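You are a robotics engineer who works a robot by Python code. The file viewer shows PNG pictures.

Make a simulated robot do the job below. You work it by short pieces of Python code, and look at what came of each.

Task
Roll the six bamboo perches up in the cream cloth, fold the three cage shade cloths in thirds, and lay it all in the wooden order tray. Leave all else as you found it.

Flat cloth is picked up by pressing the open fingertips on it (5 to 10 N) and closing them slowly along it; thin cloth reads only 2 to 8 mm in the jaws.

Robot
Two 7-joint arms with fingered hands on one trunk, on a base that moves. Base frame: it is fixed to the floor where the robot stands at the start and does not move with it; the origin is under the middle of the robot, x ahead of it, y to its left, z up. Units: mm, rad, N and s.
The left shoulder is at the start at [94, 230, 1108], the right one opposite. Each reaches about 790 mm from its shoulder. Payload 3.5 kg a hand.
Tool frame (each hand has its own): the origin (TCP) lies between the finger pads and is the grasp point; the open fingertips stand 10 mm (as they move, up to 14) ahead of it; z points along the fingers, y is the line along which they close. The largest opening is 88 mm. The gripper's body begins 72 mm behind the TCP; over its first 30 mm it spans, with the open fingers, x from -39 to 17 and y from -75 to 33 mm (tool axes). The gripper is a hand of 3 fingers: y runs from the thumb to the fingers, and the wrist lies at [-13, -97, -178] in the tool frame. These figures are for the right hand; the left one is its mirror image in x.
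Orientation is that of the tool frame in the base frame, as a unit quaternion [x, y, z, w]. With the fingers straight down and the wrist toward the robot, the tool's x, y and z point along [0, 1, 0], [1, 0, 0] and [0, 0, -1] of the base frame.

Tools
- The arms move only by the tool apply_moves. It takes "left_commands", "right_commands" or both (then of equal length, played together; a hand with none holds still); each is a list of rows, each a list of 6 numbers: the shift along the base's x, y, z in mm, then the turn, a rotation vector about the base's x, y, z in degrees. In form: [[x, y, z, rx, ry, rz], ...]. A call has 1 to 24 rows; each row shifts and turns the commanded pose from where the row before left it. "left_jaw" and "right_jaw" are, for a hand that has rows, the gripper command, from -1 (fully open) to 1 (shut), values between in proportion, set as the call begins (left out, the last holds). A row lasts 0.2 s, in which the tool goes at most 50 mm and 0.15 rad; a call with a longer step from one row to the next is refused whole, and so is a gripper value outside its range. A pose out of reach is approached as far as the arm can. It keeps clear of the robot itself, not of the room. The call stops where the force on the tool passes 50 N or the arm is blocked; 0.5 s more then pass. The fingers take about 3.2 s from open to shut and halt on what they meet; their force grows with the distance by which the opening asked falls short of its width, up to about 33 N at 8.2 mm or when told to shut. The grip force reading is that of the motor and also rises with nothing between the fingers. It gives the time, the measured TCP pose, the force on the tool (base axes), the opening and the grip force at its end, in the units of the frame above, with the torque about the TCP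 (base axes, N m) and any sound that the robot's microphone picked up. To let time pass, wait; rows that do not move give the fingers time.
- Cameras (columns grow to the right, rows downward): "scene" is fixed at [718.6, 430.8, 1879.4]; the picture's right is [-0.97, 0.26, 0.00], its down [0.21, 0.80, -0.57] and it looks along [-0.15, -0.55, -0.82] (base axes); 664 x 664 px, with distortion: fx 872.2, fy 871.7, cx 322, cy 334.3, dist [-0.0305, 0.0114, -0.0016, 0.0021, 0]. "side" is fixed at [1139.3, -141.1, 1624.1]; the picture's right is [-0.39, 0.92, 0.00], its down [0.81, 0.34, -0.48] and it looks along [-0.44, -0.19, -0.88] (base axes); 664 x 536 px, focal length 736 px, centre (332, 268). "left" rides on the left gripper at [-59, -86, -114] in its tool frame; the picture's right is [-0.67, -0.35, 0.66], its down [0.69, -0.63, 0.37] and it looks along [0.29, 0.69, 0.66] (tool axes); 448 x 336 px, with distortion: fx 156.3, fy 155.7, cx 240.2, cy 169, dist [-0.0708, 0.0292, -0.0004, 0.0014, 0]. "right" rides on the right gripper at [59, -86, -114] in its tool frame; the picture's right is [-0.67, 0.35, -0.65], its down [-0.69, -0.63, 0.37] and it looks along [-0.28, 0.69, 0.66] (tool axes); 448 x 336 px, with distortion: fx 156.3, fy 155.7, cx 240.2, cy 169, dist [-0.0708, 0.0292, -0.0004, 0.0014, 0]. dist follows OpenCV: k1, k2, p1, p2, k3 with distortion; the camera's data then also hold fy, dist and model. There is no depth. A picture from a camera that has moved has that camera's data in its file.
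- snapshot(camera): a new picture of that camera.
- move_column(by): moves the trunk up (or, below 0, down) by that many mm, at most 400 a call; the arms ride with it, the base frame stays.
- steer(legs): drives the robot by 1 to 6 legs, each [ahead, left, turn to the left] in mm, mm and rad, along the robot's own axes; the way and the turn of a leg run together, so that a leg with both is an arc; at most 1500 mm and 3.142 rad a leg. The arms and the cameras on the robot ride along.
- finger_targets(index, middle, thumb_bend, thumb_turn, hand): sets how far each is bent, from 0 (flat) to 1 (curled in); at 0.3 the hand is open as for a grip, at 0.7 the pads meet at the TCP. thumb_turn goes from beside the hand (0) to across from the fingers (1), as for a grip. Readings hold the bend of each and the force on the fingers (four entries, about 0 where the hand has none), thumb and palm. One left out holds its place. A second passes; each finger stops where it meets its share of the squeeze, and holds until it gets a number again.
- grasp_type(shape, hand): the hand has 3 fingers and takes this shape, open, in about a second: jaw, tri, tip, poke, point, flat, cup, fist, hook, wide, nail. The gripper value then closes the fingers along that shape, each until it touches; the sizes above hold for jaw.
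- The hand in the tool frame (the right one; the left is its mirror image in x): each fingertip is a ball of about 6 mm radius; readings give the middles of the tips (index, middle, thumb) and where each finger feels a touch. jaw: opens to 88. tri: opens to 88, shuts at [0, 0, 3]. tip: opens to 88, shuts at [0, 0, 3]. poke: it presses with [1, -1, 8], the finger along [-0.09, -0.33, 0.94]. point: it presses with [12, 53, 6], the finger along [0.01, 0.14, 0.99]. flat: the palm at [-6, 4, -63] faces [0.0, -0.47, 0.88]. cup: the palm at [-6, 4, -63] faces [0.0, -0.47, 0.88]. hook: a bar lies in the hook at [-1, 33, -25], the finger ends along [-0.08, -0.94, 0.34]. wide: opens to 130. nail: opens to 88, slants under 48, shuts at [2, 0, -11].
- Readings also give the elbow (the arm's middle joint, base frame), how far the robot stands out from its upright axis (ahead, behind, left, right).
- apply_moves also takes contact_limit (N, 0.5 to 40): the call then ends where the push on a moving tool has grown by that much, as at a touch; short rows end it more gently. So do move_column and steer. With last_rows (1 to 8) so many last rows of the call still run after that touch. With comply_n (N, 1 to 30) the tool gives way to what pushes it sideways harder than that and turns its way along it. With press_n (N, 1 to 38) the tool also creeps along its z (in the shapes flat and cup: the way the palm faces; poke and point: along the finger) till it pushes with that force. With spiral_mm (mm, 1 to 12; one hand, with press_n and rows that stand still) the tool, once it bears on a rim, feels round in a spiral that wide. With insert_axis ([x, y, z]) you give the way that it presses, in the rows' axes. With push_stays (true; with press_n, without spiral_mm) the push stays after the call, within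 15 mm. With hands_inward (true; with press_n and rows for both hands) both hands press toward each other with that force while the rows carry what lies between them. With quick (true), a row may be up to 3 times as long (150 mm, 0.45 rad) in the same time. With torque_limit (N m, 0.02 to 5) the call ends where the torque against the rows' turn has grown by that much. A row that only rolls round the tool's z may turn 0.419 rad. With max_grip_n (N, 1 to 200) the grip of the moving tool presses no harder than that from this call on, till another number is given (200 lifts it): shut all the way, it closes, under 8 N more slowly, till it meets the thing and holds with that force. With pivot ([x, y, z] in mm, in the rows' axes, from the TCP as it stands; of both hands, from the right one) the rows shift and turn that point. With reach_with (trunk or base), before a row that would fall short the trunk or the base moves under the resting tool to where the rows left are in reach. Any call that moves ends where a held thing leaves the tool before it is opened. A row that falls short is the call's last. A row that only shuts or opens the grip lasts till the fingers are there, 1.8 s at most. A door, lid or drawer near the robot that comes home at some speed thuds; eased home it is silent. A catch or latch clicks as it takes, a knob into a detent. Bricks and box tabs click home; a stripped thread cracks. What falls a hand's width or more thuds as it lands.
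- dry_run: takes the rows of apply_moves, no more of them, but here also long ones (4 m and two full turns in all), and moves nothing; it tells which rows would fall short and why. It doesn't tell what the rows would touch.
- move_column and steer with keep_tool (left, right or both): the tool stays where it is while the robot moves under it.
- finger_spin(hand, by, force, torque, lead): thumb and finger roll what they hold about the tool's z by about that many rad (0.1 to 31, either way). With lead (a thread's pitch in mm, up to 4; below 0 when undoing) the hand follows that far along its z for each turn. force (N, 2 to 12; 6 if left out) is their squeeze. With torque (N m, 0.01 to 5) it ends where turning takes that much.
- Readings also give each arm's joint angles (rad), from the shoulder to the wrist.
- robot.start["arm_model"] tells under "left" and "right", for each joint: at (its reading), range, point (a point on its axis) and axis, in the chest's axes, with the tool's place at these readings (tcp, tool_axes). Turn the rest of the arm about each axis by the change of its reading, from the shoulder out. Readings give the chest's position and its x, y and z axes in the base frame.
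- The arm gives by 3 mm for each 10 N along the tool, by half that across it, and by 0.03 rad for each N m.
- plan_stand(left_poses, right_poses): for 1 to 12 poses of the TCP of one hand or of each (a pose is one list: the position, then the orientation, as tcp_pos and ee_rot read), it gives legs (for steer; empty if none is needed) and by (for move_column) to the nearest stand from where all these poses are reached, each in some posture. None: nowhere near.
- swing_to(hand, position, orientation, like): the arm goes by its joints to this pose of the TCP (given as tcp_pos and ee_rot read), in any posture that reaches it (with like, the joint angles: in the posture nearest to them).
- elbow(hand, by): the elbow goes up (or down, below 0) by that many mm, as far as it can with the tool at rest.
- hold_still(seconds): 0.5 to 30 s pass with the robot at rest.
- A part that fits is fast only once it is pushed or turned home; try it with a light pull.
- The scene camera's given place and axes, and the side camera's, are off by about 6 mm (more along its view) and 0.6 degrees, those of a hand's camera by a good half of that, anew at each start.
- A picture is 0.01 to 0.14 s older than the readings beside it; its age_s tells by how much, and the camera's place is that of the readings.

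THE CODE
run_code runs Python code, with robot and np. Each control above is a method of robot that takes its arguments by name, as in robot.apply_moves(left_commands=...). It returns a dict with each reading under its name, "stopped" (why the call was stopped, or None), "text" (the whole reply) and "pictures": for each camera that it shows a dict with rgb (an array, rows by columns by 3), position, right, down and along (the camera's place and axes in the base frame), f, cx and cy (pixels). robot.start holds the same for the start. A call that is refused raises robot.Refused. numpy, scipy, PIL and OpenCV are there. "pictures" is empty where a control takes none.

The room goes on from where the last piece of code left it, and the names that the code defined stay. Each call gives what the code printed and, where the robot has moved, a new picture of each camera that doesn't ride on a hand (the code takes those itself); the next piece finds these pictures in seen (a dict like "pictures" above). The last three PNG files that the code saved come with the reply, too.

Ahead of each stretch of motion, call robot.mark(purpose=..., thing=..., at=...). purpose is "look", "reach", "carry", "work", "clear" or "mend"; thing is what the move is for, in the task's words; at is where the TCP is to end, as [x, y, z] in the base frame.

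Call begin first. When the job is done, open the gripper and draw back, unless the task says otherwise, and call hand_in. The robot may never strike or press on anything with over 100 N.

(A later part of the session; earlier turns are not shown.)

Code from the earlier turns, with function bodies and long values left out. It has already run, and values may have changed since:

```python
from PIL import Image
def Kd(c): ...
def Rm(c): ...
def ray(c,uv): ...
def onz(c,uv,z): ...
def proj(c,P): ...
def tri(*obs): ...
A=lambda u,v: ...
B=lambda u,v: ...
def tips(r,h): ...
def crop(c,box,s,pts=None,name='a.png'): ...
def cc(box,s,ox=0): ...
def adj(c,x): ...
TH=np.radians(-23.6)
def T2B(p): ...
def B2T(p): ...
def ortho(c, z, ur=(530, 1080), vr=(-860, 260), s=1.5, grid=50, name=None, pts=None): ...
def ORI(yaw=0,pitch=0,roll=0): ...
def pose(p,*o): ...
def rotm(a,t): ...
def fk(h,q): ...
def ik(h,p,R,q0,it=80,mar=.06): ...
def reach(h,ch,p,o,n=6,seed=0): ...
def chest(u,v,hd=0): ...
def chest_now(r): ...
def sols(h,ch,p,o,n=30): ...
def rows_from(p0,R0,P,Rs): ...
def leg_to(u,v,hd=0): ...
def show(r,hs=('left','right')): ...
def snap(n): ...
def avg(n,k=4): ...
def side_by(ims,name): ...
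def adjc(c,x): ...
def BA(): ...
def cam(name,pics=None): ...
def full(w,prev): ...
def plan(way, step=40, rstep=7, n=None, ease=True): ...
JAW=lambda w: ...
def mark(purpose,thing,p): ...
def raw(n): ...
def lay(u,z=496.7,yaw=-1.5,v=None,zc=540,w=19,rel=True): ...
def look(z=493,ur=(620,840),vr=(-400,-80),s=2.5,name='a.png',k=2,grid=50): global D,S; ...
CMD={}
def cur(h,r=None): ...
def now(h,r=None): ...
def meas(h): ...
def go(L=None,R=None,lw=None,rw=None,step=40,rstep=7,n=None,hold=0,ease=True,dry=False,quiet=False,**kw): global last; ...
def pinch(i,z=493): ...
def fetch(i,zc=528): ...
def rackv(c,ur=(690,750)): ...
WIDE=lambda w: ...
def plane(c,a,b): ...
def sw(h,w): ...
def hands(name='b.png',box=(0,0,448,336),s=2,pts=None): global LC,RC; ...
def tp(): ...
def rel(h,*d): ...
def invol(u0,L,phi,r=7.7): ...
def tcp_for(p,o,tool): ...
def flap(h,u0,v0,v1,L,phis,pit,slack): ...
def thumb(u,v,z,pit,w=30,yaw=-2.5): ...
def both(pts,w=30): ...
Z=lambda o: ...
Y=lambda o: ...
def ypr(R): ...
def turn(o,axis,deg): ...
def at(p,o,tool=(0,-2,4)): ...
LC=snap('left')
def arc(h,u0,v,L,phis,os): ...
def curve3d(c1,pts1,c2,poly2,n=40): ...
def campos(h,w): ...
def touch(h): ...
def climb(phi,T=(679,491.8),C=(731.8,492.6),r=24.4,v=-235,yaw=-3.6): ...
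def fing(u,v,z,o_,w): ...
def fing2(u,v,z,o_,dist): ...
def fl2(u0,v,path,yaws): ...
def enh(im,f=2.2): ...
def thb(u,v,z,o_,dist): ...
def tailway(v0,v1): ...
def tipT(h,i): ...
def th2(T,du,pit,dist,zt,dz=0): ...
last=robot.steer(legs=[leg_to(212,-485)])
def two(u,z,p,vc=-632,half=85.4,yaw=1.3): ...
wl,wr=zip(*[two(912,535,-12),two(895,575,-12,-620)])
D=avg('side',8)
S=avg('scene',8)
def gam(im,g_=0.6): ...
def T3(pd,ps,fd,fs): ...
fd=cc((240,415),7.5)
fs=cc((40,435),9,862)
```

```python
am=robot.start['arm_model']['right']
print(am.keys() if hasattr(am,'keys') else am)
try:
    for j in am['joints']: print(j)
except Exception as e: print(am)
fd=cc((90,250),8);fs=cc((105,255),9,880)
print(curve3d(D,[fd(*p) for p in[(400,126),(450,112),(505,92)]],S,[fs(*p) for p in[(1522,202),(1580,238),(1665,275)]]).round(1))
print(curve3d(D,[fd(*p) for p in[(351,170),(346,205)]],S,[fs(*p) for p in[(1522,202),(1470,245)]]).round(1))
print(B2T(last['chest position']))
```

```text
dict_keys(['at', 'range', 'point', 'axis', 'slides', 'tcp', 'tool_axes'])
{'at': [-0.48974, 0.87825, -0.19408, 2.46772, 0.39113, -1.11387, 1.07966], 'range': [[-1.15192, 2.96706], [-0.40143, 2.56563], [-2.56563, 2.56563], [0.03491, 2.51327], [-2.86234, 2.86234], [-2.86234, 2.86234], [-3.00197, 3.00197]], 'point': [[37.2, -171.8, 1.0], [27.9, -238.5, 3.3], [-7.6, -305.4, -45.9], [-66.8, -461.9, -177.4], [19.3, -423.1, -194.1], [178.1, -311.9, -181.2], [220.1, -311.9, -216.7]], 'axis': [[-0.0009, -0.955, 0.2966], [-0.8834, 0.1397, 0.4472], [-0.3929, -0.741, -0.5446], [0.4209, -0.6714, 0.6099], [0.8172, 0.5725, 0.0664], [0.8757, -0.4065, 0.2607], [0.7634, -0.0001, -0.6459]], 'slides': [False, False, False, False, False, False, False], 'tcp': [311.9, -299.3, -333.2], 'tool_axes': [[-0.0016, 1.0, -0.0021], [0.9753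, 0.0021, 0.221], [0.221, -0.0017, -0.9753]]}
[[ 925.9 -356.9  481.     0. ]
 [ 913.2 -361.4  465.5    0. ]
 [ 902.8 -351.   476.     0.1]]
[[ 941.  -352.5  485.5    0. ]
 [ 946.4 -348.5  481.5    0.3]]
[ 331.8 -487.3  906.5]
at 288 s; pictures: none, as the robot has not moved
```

```python
def chest_at(u,v):
    c,Rc=chest_now(last);b=B2T(np.r_[last['robot x, y, heading'][:2],0])
    return c+T2B((u-b[0],v-b[1],0)),Rc
def feas(h,b,w):
    s=sols(h,chest_at(*b),w[:3],w[3:6],n=14)[-1]
    return None if s is None else (round(s[0],2),np.round(s[1],2).tolist())
for b in[(232,-380),(232,-330)]:
    print(b)
    for h,w in[('right',(930,-362,490,50,-33,0)),('right',(925,-362,490,35,-35,0)),('right',(780,-360,820,0,-45,0)),('left',(780,-300,600,20,0,-85)),('right',(900,-415,490,0,22,0)),('left',(900,-195,490,0,22,0)),('right',(985,-415,540,0,-10,0)),('left',(870,-505,500,0,-25,0)),('left',(800,-505,500,0,25,0)),('left',(1000,-60,500,0,-25,0))]:
        print(' ',h,w,feas(h,b,w))
```

```text
(232, -380)
  right (930, -362, 490, 50, -33, 0) (np.float64(0.88), [1.22, 0.53, -1.0, 1.12, 1.99, -0.09, -1.06])
  right (925, -362, 490, 35, -35, 0) (np.float64(0.89), [1.13, 0.49, -0.98, 1.26, -0.44, -0.35, 1.49])
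  right (780, -360, 820, 0, -45, 0) (np.float64(0.25), [1.11, 0.01, -0.72, 2.27, -0.06, -2.11, 1.3])
  left (780, -300, 600, 20, 0, -85) (np.float64(0.54), [0.28, 0.23, -0.17, 1.97, 1.15, -0.38, 0.72])
  right (900, -415, 490, 0, 22, 0) (np.float64(0.87), [1.6, 0.46, -1.25, 1.02, 1.39, -1.37, 1.37])
  left (900, -195, 490, 0, 22, 0) (np.float64(1.21), [1.53, 0.84, -1.32, 1.25, 1.47, -1.22, 1.2])
  right (985, -415, 540, 0, -10, 0) (np.float64(0.9), [1.52, 0.49, -1.13, 1.16, 0.66, -1.2, 1.59])
  left (870, -505, 500, 0, -25, 0) (np.float64(0.47), [1.52, 0.07, -1.46, 1.07, 0.36, -1.54, 2.24])
  left (800, -505, 500, 0, 25, 0) (np.float64(0.51), [1.86, 0.11, -1.64, 0.95, 1.66, -1.33, 1.74])
  left (1000, -60, 500, 0, -25, 0) (np.float64(1.16), [1.13, 0.95, -0.94, 1.2, 0.04, -0.5, 1.59])
(232, -330)
  right (930, -362, 490, 50, -33, 0) (np.float64(0.75), [0.95, 0.35, -0.34, 1.16, 1.56, -0.58, -0.93])
  right (925, -362, 490, 35, -35, 0) (np.float64(1.01), [1.08, 0.61, -0.95, 1.33, -0.47, -0.28, 1.5])
  right (780, -360, 820, 0, -45, 0) (np.float64(0.11), [0.84, -0.21, -0.53, 2.4, -0.28, -1.73, 0.76])
  left (780, -300, 600, 20, 0, -85) (np.float64(0.57), [0.37, 0.31, -0.4, 1.95, 0.24, -0.23, 1.59])
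  right (900, -415, 490, 0, 22, 0) (np.float64(1.02), [1.59, 0.61, -1.31, 1.14, 1.43, -1.32, 1.35])
  left (900, -195, 490, 0, 22, 0) (np.float64(1.13), [1.59, 0.73, -1.36, 1.2, 1.47, -1.25, 1.3])
  right (985, -415, 540, 0, -10, 0) (np.float64(1.03), [1.46, 0.62, -1.1, 1.27, 0.67, -1.17, 1.54])
  left (870, -505, 500, 0, -25, 0) (np.float64(0.25), [1.6, -0.15, -1.51, 0.73, 0.39, -1.41, 2.22])
  left (800, -505, 500, 0, 25, 0) (np.float64(0.25), [1.86, -0.15, -1.61, 0.53, 1.73, -1.32, 1.56])
  left (1000, -60, 500, 0, -25, 0) (np.float64(1.21), [1.18, 0.89, -1.0, 1.25, 0.05, -0.64, 1.66])
at 288 s; pictures: none, as the robot has not moved
```

```python
mark('reach','blue shade cloth',(930,-362,490))
last=robot.steer(legs=[leg_to(232,-378)]);CMD.clear();show(last)
print(B2T(np.r_[last['robot x, y, heading'][:2],0]),np.degrees(last['robot x, y, heading'][2]-TH))
oB=(55,-22,0)
def thw(p,o_,w,zt=2.3): return (*tcp_for(p,o_,(0,-(w/2+6.3),zt)),*o_)
Rpre=thw((938,-378,512),oB,24)
LW=[(850,-300,620,5,-10,-12),(760,-140,650,12,-5,-38)];RW=[(915,-480,570,28,-12,0),Rpre]
go(L=LW,R=RW,dry=True)
```

```text
L T [ 913.2 -430.7  575.2] ypr [  0.9 -12.2   0. ] F [-0.5  0.9 -2.1] w 61.9 g 0.0 ff [0.0, 0.0, 0.0, 0.0, 0.1, 0.0]
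R T [ 915.7 -601.6  574.3] ypr [  1.  -12.2   0. ] F [ 0.4 -1.7 -0.6] w 61.0 g 0.1 ff [0.0, 0.0, 0.1, 0.0, 0.1, 0.0]
t 288.8
[ 231.8 -375.9    0. ] -0.5788189545207381
10 every row is in reach
left fingertips at the last pose, as now bent (base frame): [[676.0, -445.0, 654.0], [679.0, -434.0, 646.0], [604.0, -426.0, 645.0]]
right fingertips at the last pose, as now bent (base frame): [[750.0, -689.0, 532.0], [758.0, -702.0, 532.0], [693.0, -730.0, 505.0]]
at 289 s; pictures: scene, side
```

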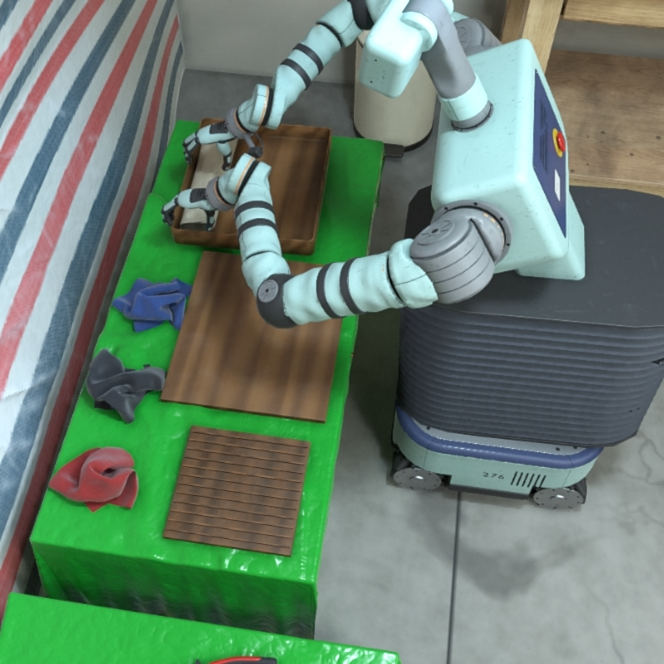

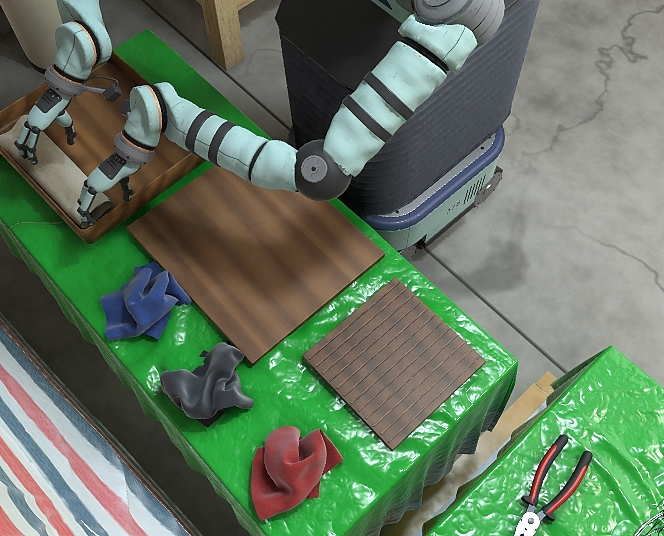

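```python
go(L=LW,R=RW,lw=26,rw=26,n=11)
print(last['right_joint angles'])
RC=avg('right',3);D=avg('side',3);S=avg('scene',3)
side_by([gam(crop(RC,(120,60,340,260),4,proj(RC,T2B((936.1,-359.1,486.4))),None),.7),gam(crop(D,(90,220,190,320),8,proj(D,T2B((936.1,-359.1,486.4))),None),.8)],'a.png')
```

```text
L T [ 760.5 -138.3  650.5] ypr [ 11.9  -4.9 -38.2] F [ 2.1 -2.7 -1.5] w 25.5 g 0.0 ff [0.0, 0.1, 0.0, 0.1, 0.0, 0.0]
R T [ 948.1 -363.3  521.6] ypr [ 55.3 -21.9  -0.3] F [-1.9  0.5  0.4] w 26.0 g 0.0 ff [0.0, 0.1, 0.0, 0.1, 0.0, 0.1]
t 291.6
[1.738, 0.625, -1.752, 1.112, 0.763, 0.087, 0.744]
at 292 s; pictures: scene, side, a.png
```

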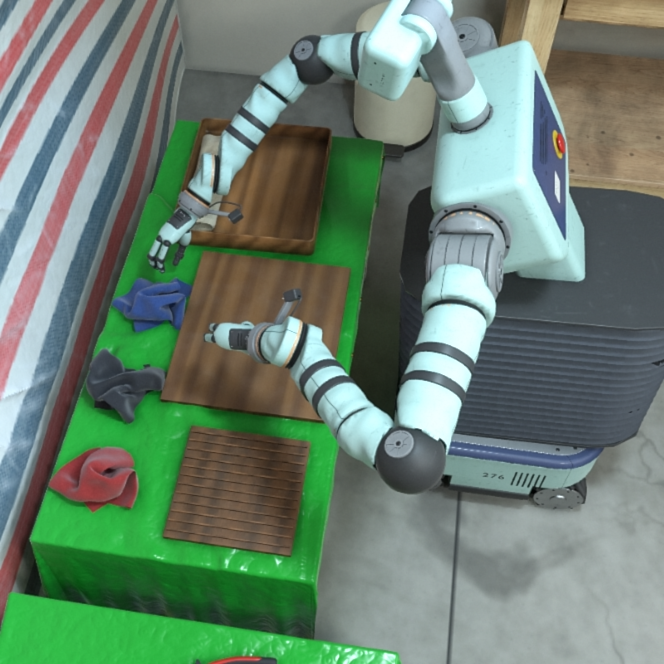

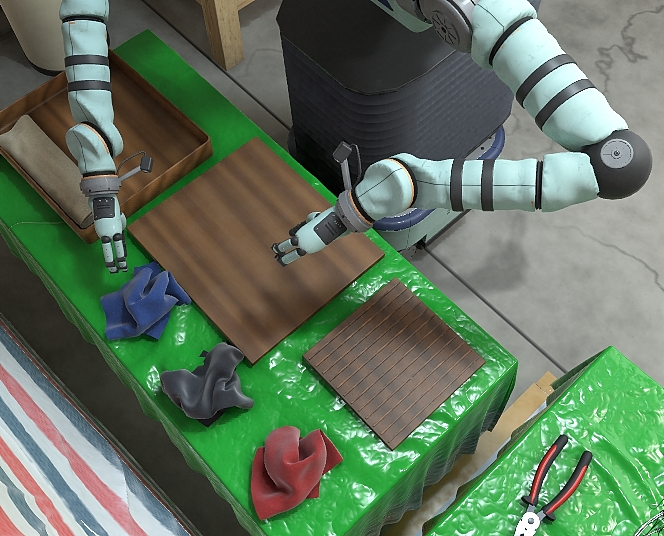

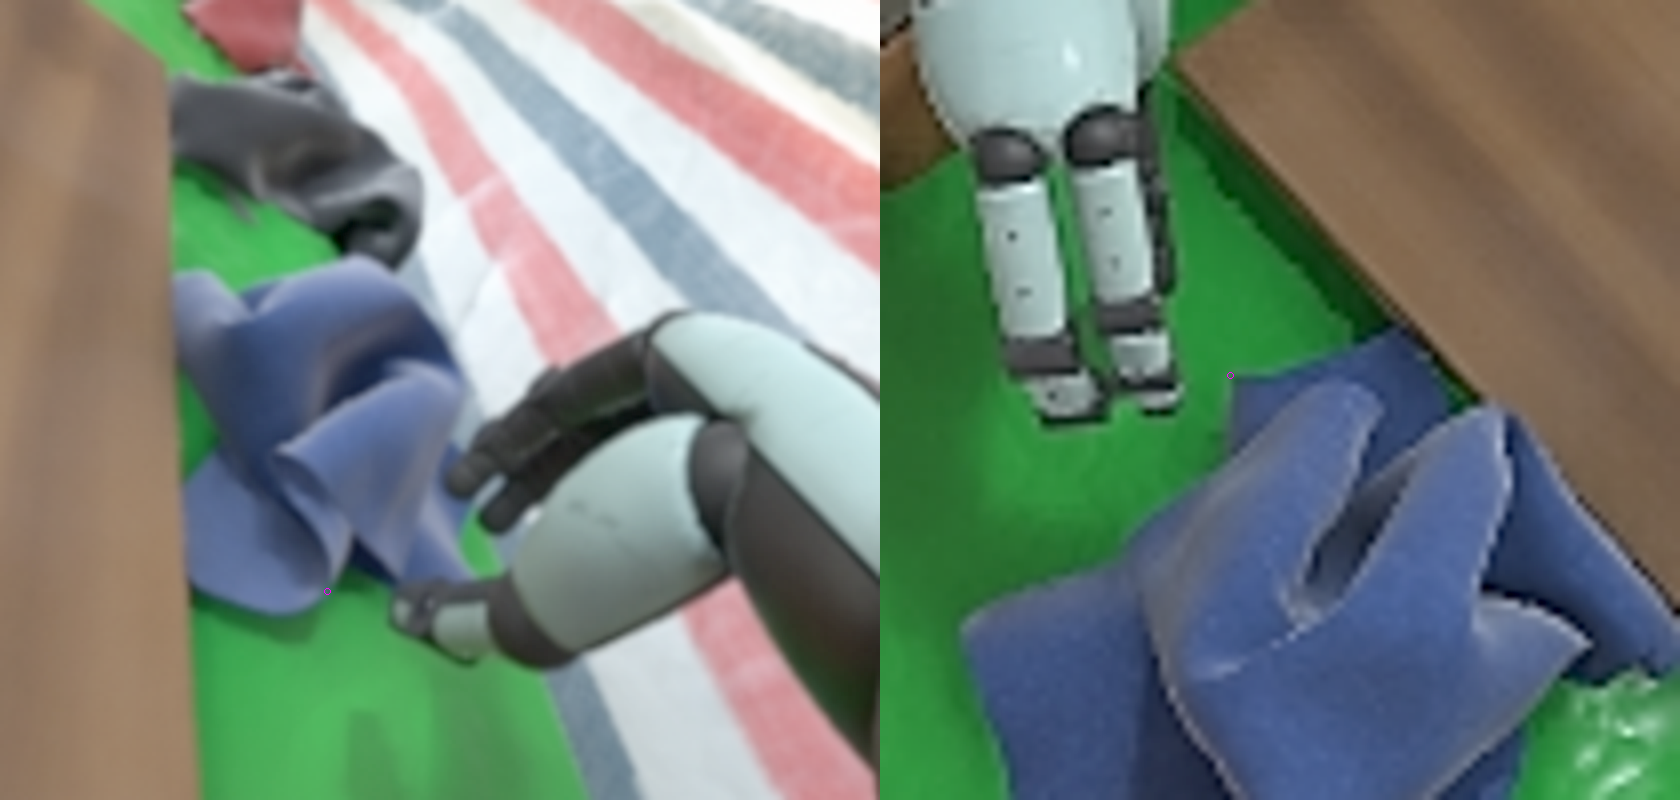

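```python
fd=cc((90,220),8,880);fs=cc((105,255),9,880);fr=cc((120,60),4)
for pd,pr in[((1378,402),(280,452)),((1335,382),(318,487))]:
    p,e=tri((D,fd(*pd)),(RC,fr(*pr)));print(B2T(p).round(1),np.round(e,1))
print(curve3d(D,[fd(*p) for p in[(1370,430),(1355,475),(1320,530),(1290,585)]],RC,[fr(*p) for p in[(280,447),(320,415),(360,385),(410,362),(455,380)]]).round(1))
print(curve3d(D,[fd(*p) for p in[(1300,400),(1250,455),(1200,510)]],S,[fs(*p) for p in[(1540,243),(1400,258),(1290,282),(1180,335)]]).round(1))
side_by([gam(ortho(c,510,(880,1060),(-400,-220),4.5,20),.8) for c in(S,D)],'a.png')
```

```text
[ 918.2 -325.8  496.9] [0.3 0.3]
[ 924.2 -336.   499.9] [2.5 2.5]
[[ 924.  -318.8  501.     0.1]
 [ 933.7 -308.9  506.5    0.1]
 [ 948.6 -297.   517.5    0.1]
 [ 961.3 -289.1  520.5    0.1]]
[[ 931.1 -333.6  503.5    0. ]
 [ 946.6 -331.4  501.     0. ]
 [ 961.6 -331.3  495.     0.1]]
at 292 s; pictures: a.png
```

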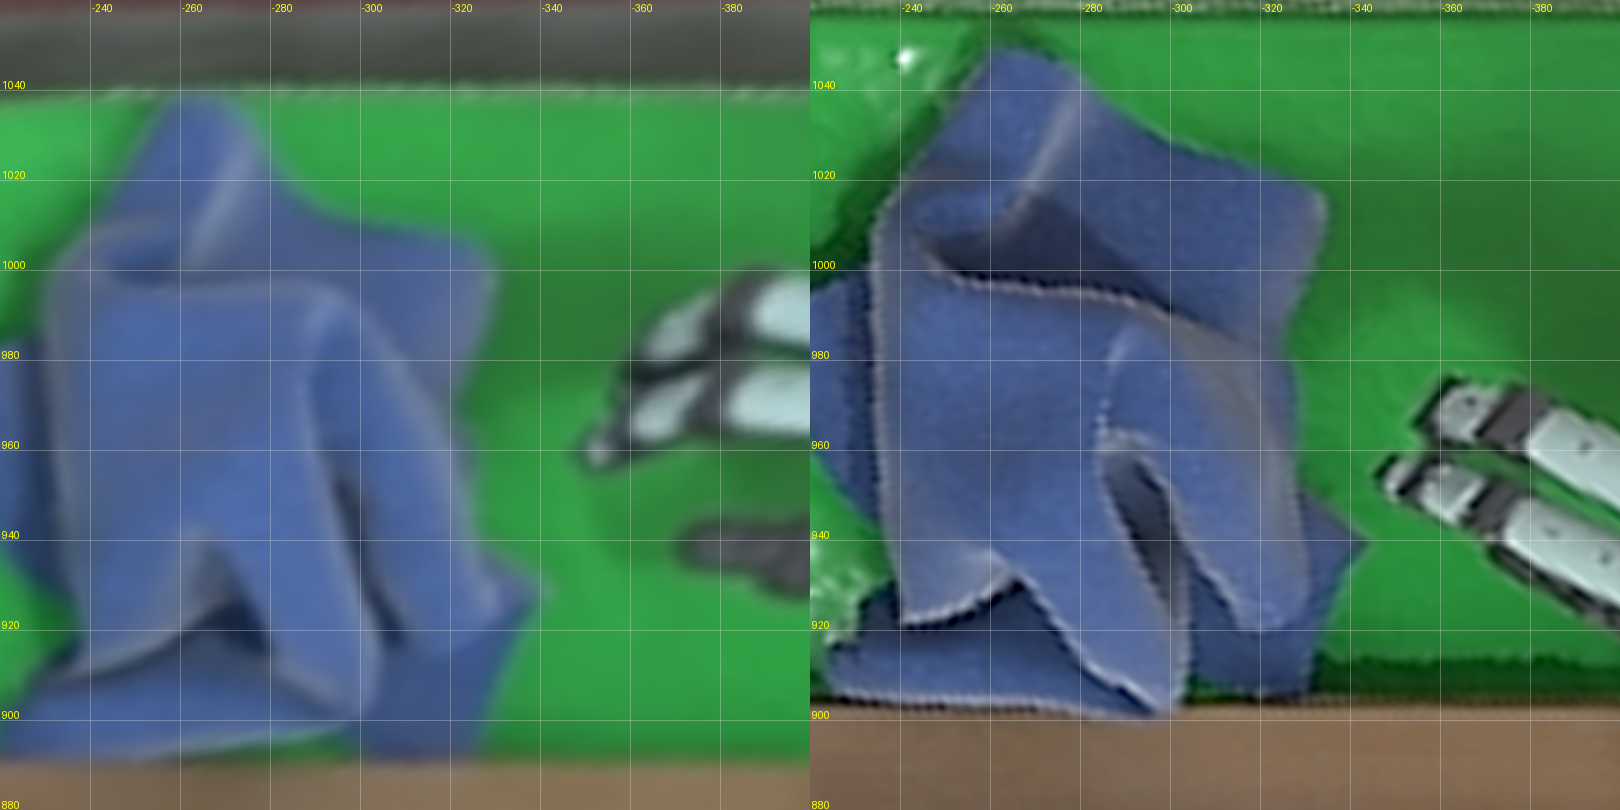

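```python
mark('reach','blue shade cloth',(936,-324,499))
RW=[(940,-338,532,70,-14,0),(936,-324,524,76,-10,0),(936,-324,499,76,-10,0)]
go(R=RW,rw=30,n=8,dry=True)
go(R=RW,rw=30,n=8)
print(last['right_joint angles'])
c1=snap('right')
go(R=[rel('right',0,0,0)],rw=0,n=1,max_grip_n=12)
c2=snap('right');c3=snap('side')
side_by([gam(crop(c1,(150,120,300,270),4,None,None),.7),gam(crop(c2,(150,120,300,270),4,None,None),.7),gam(crop(c3,(90,240,190,340),6,None,None),.8)],'a.png')
```

```text
8 every row is in reach
right fingertips at the last pose, as now bent (base frame): [[736.0, -652.0, 499.0], [747.0, -661.0, 499.0], [717.0, -686.0, 493.0]]
R T [ 937.4 -321.5  498.6] ypr [76.3 -9.7  0. ] F [-0.5  2.3  0.3] w 29.4 g 0.1 ff [0.0, 0.0, 0.0, 0.0, 0.0, 0.0]
t 293.6
[1.873, 0.215, -2.3, 0.485, 0.178, 0.757, 1.288]
R T [ 937.6 -321.5  498.9] ypr [76.2 -9.8 -0.1] F [0.2 1.8 0.3] w 0.0 g 11.8 ff [0.0, 0.0, 0.0, 0.1, 0.0, 0.1]
t 296.0
at 296 s; pictures: scene, side, a.png
```

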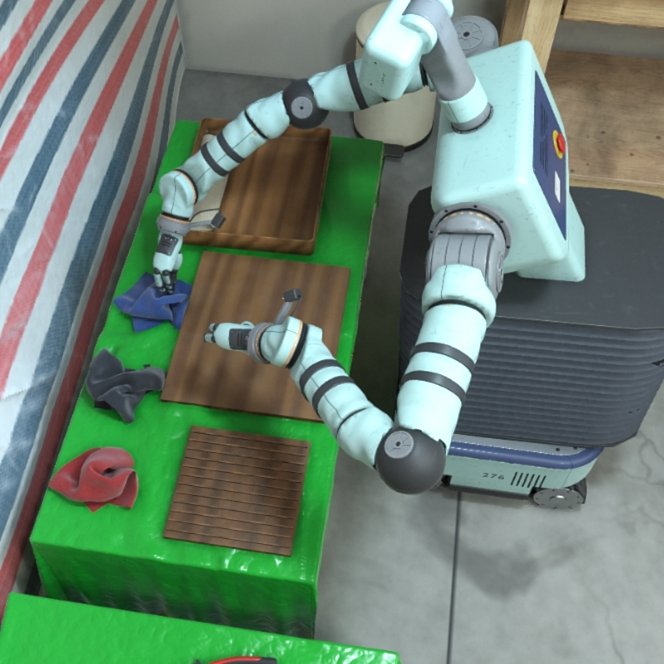

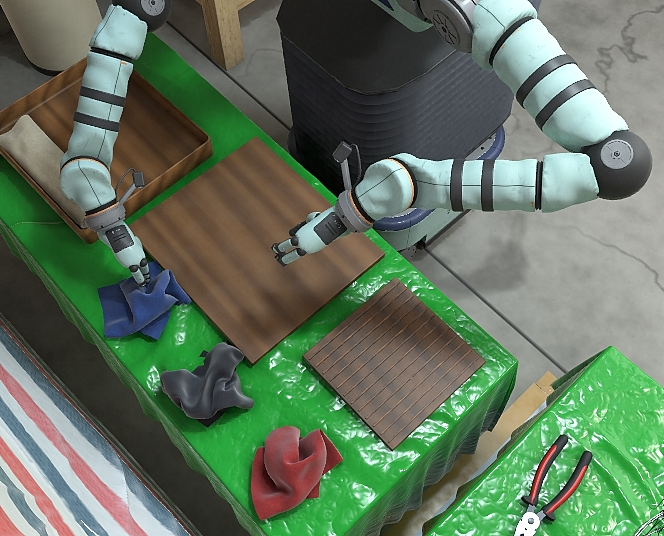

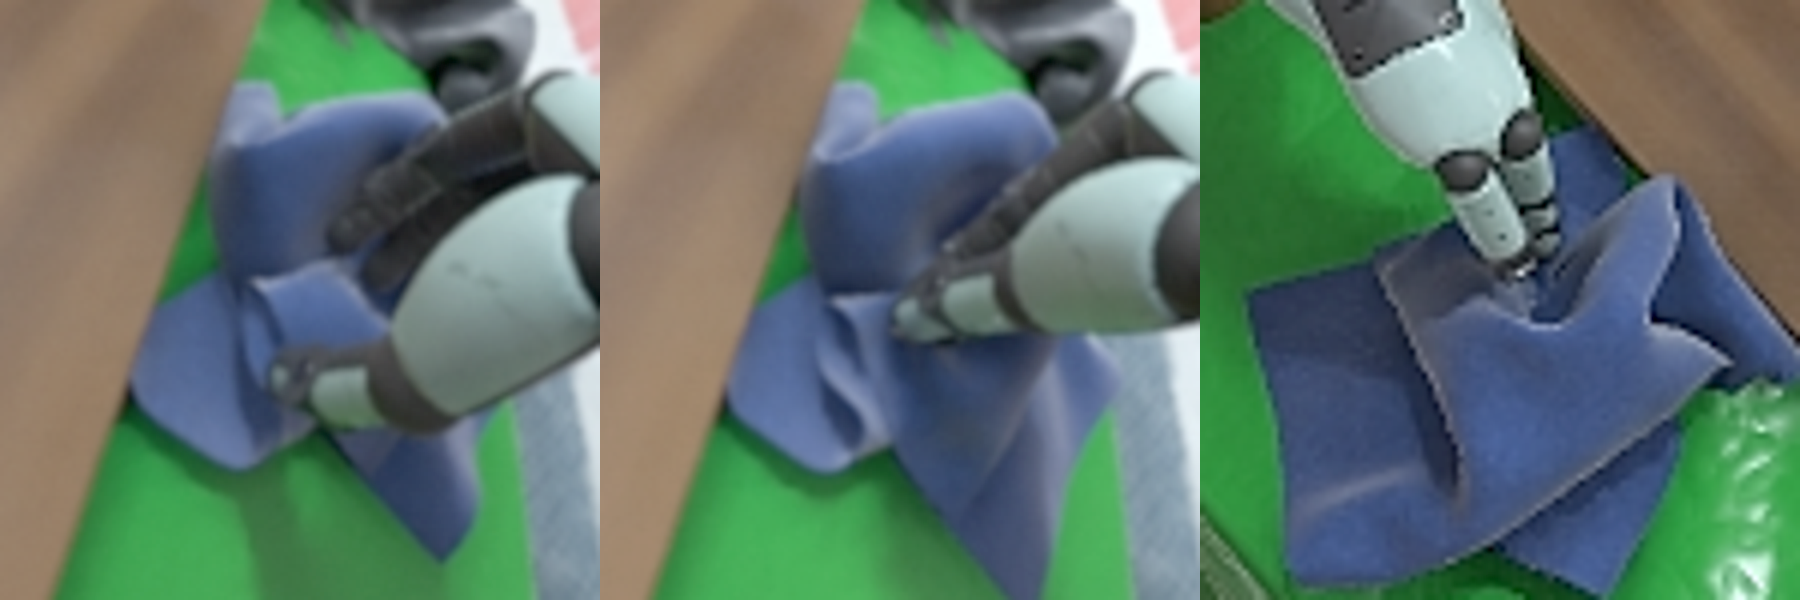

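```python
RW=[(925,-326,560,60,-15,0),(865,-340,680,35,-25,5),(790,-350,785,15,-40,10)]
go(R=RW,n=14,dry=True)
mark('work','blue shade cloth',RW[-1])
go(R=RW,n=14,hold=2)
print(last['right_joint angles'])
def views(k=2,boxD=(60,120,330,390),boxS=(90,170,360,440),sc=3.4):
    global S,D,LC,RC
    D=avg('side',k);S=avg('scene',k);LC=snap('left');RC=snap('right')
    side_by([gam(crop(D,boxD,sc,None,None),.8),gam(crop(S,boxS,sc,None,None),.8)],'a.png')
    side_by([gam(crop(LC,(0,0,448,336),2,None,None),.7),gam(crop(RC,(0,0,448,336),2,None,None),.7)],'b.png')
views()
```

```text
14 every row is in reach
right fingertips at the last pose, as now bent (base frame): [[588.0, -634.0, 784.0], [586.0, -643.0, 781.0], [583.0, -633.0, 779.0]]
R T [ 789.5 -348.5  784.6] ypr [ 15.3 -40.1   9.8] F [-0.6 -1.4 -0.1] w 0.0 g 2.6 ff [0.1, 0.0, 0.0, 0.0, 0.1, 0.1]
t 300.1
[1.829, 0.848, -1.358, 2.375, 0.628, -1.829, 2.314]
at 304 s; pictures: scene, side, a.png, b.png
```

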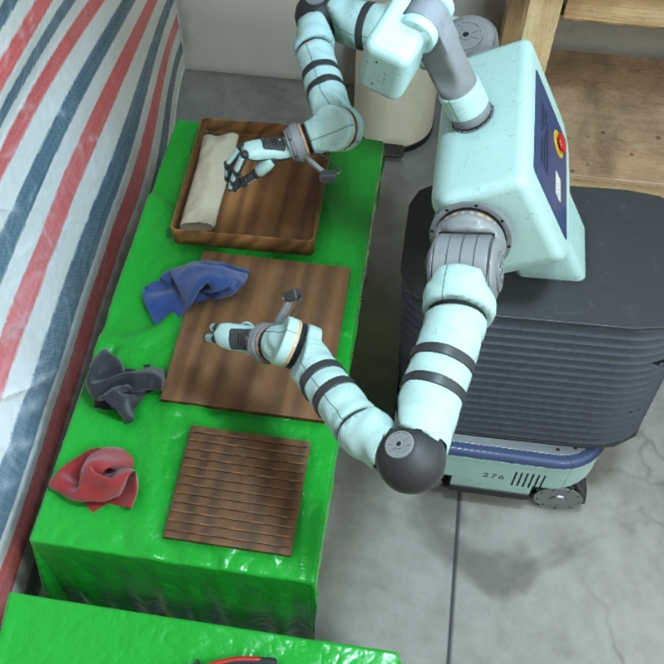

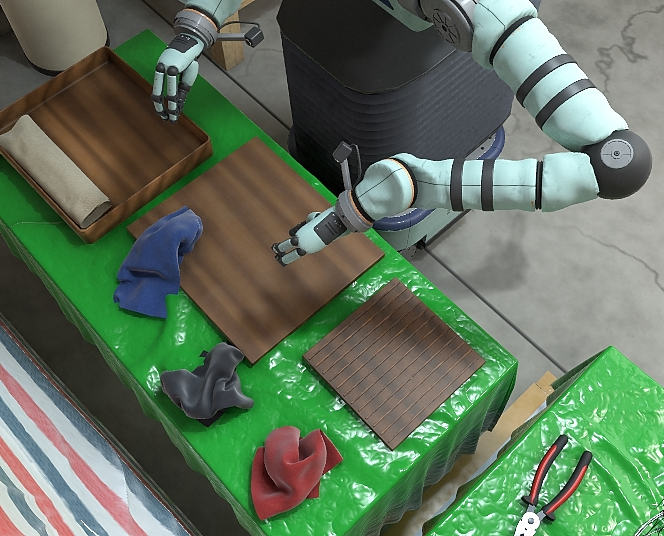

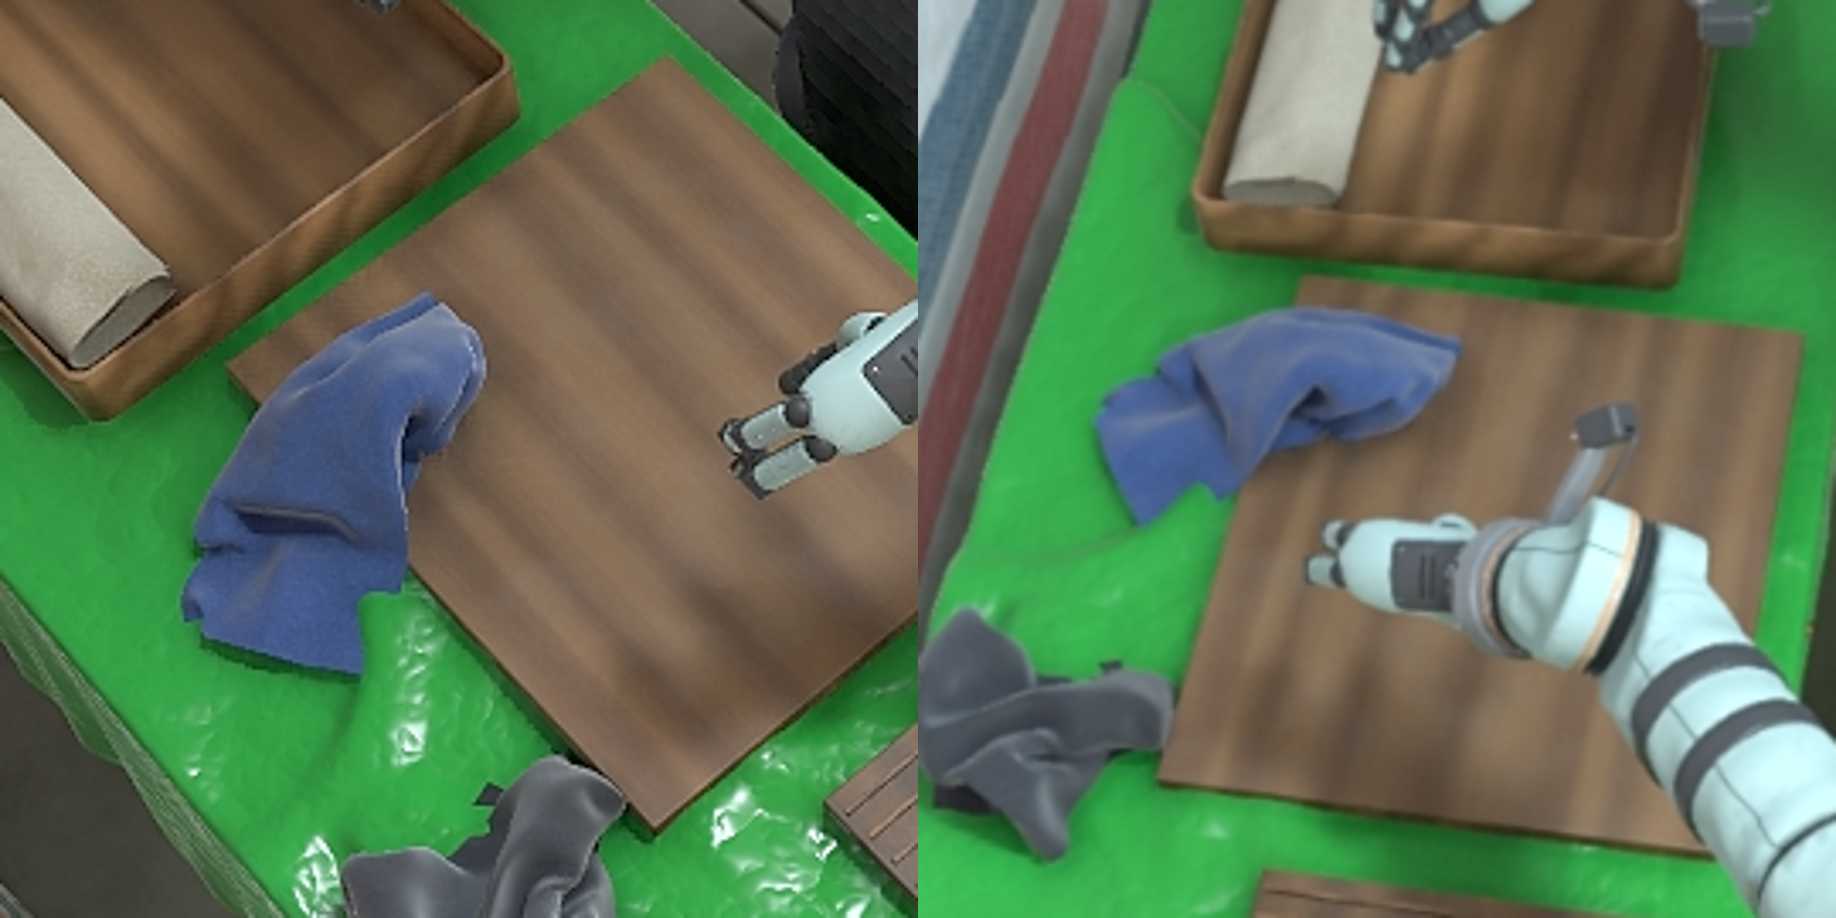

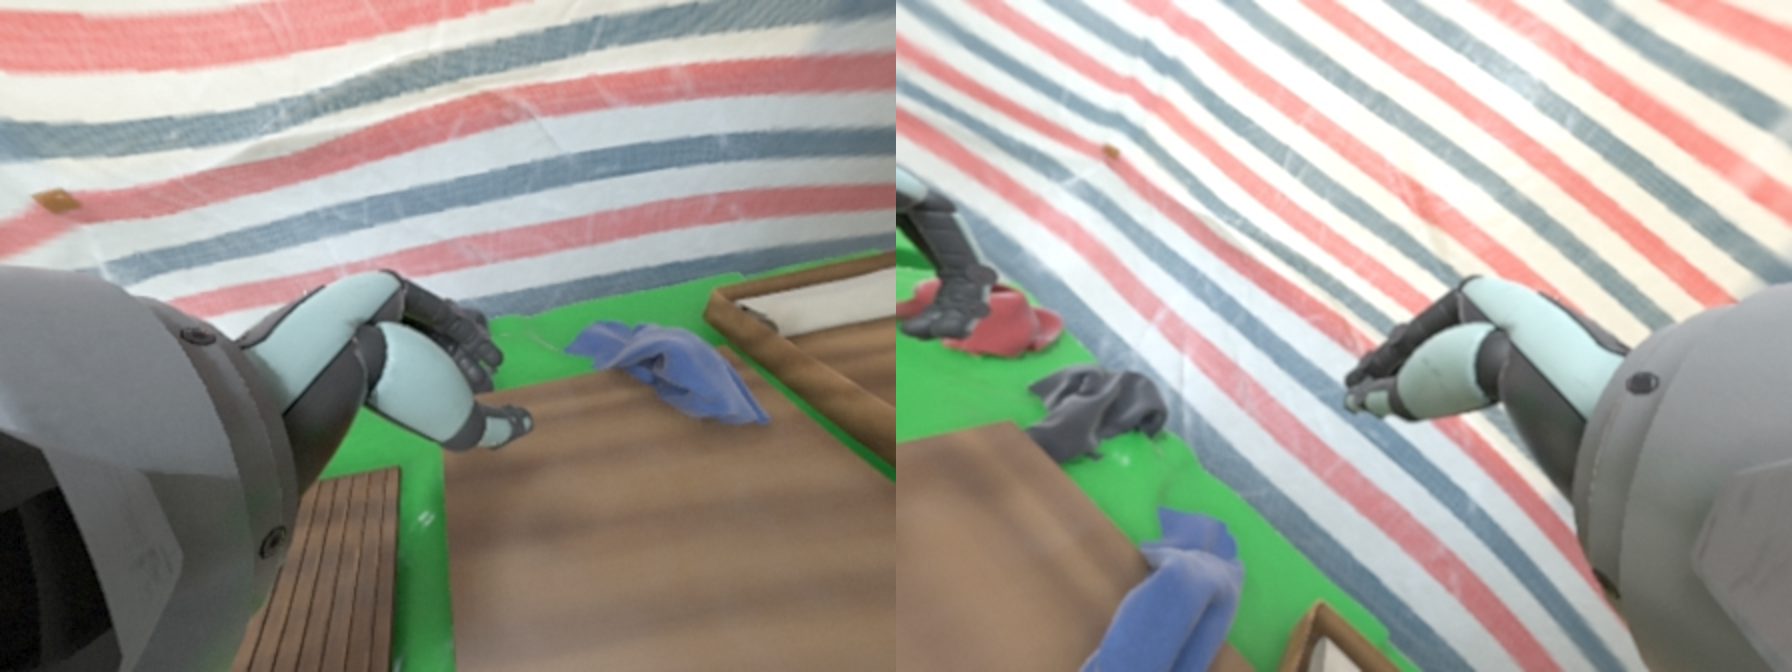

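```python
D=avg('side',8);S=avg('scene',8);LC=avg('left',4);RC=avg('right',4)
side_by([gam(crop(D,(100,195,220,330),7.5,None,None),.75),gam(crop(S,(135,230,260,345),7.5,None,None),.8)],'a.png')
side_by([gam(crop(LC,(270,140,400,230),8,None,None),.9),gam(crop(RC,(80,240,190,336),7.5,None,None),.9)],'b.png')
side_by([gam(ortho(c,486,(770,1020),(-440,-210),4,20),.8) for c in(S,D)],'c.png')
```

```text
at 320 s; pictures: a.png, b.png, c.png
```

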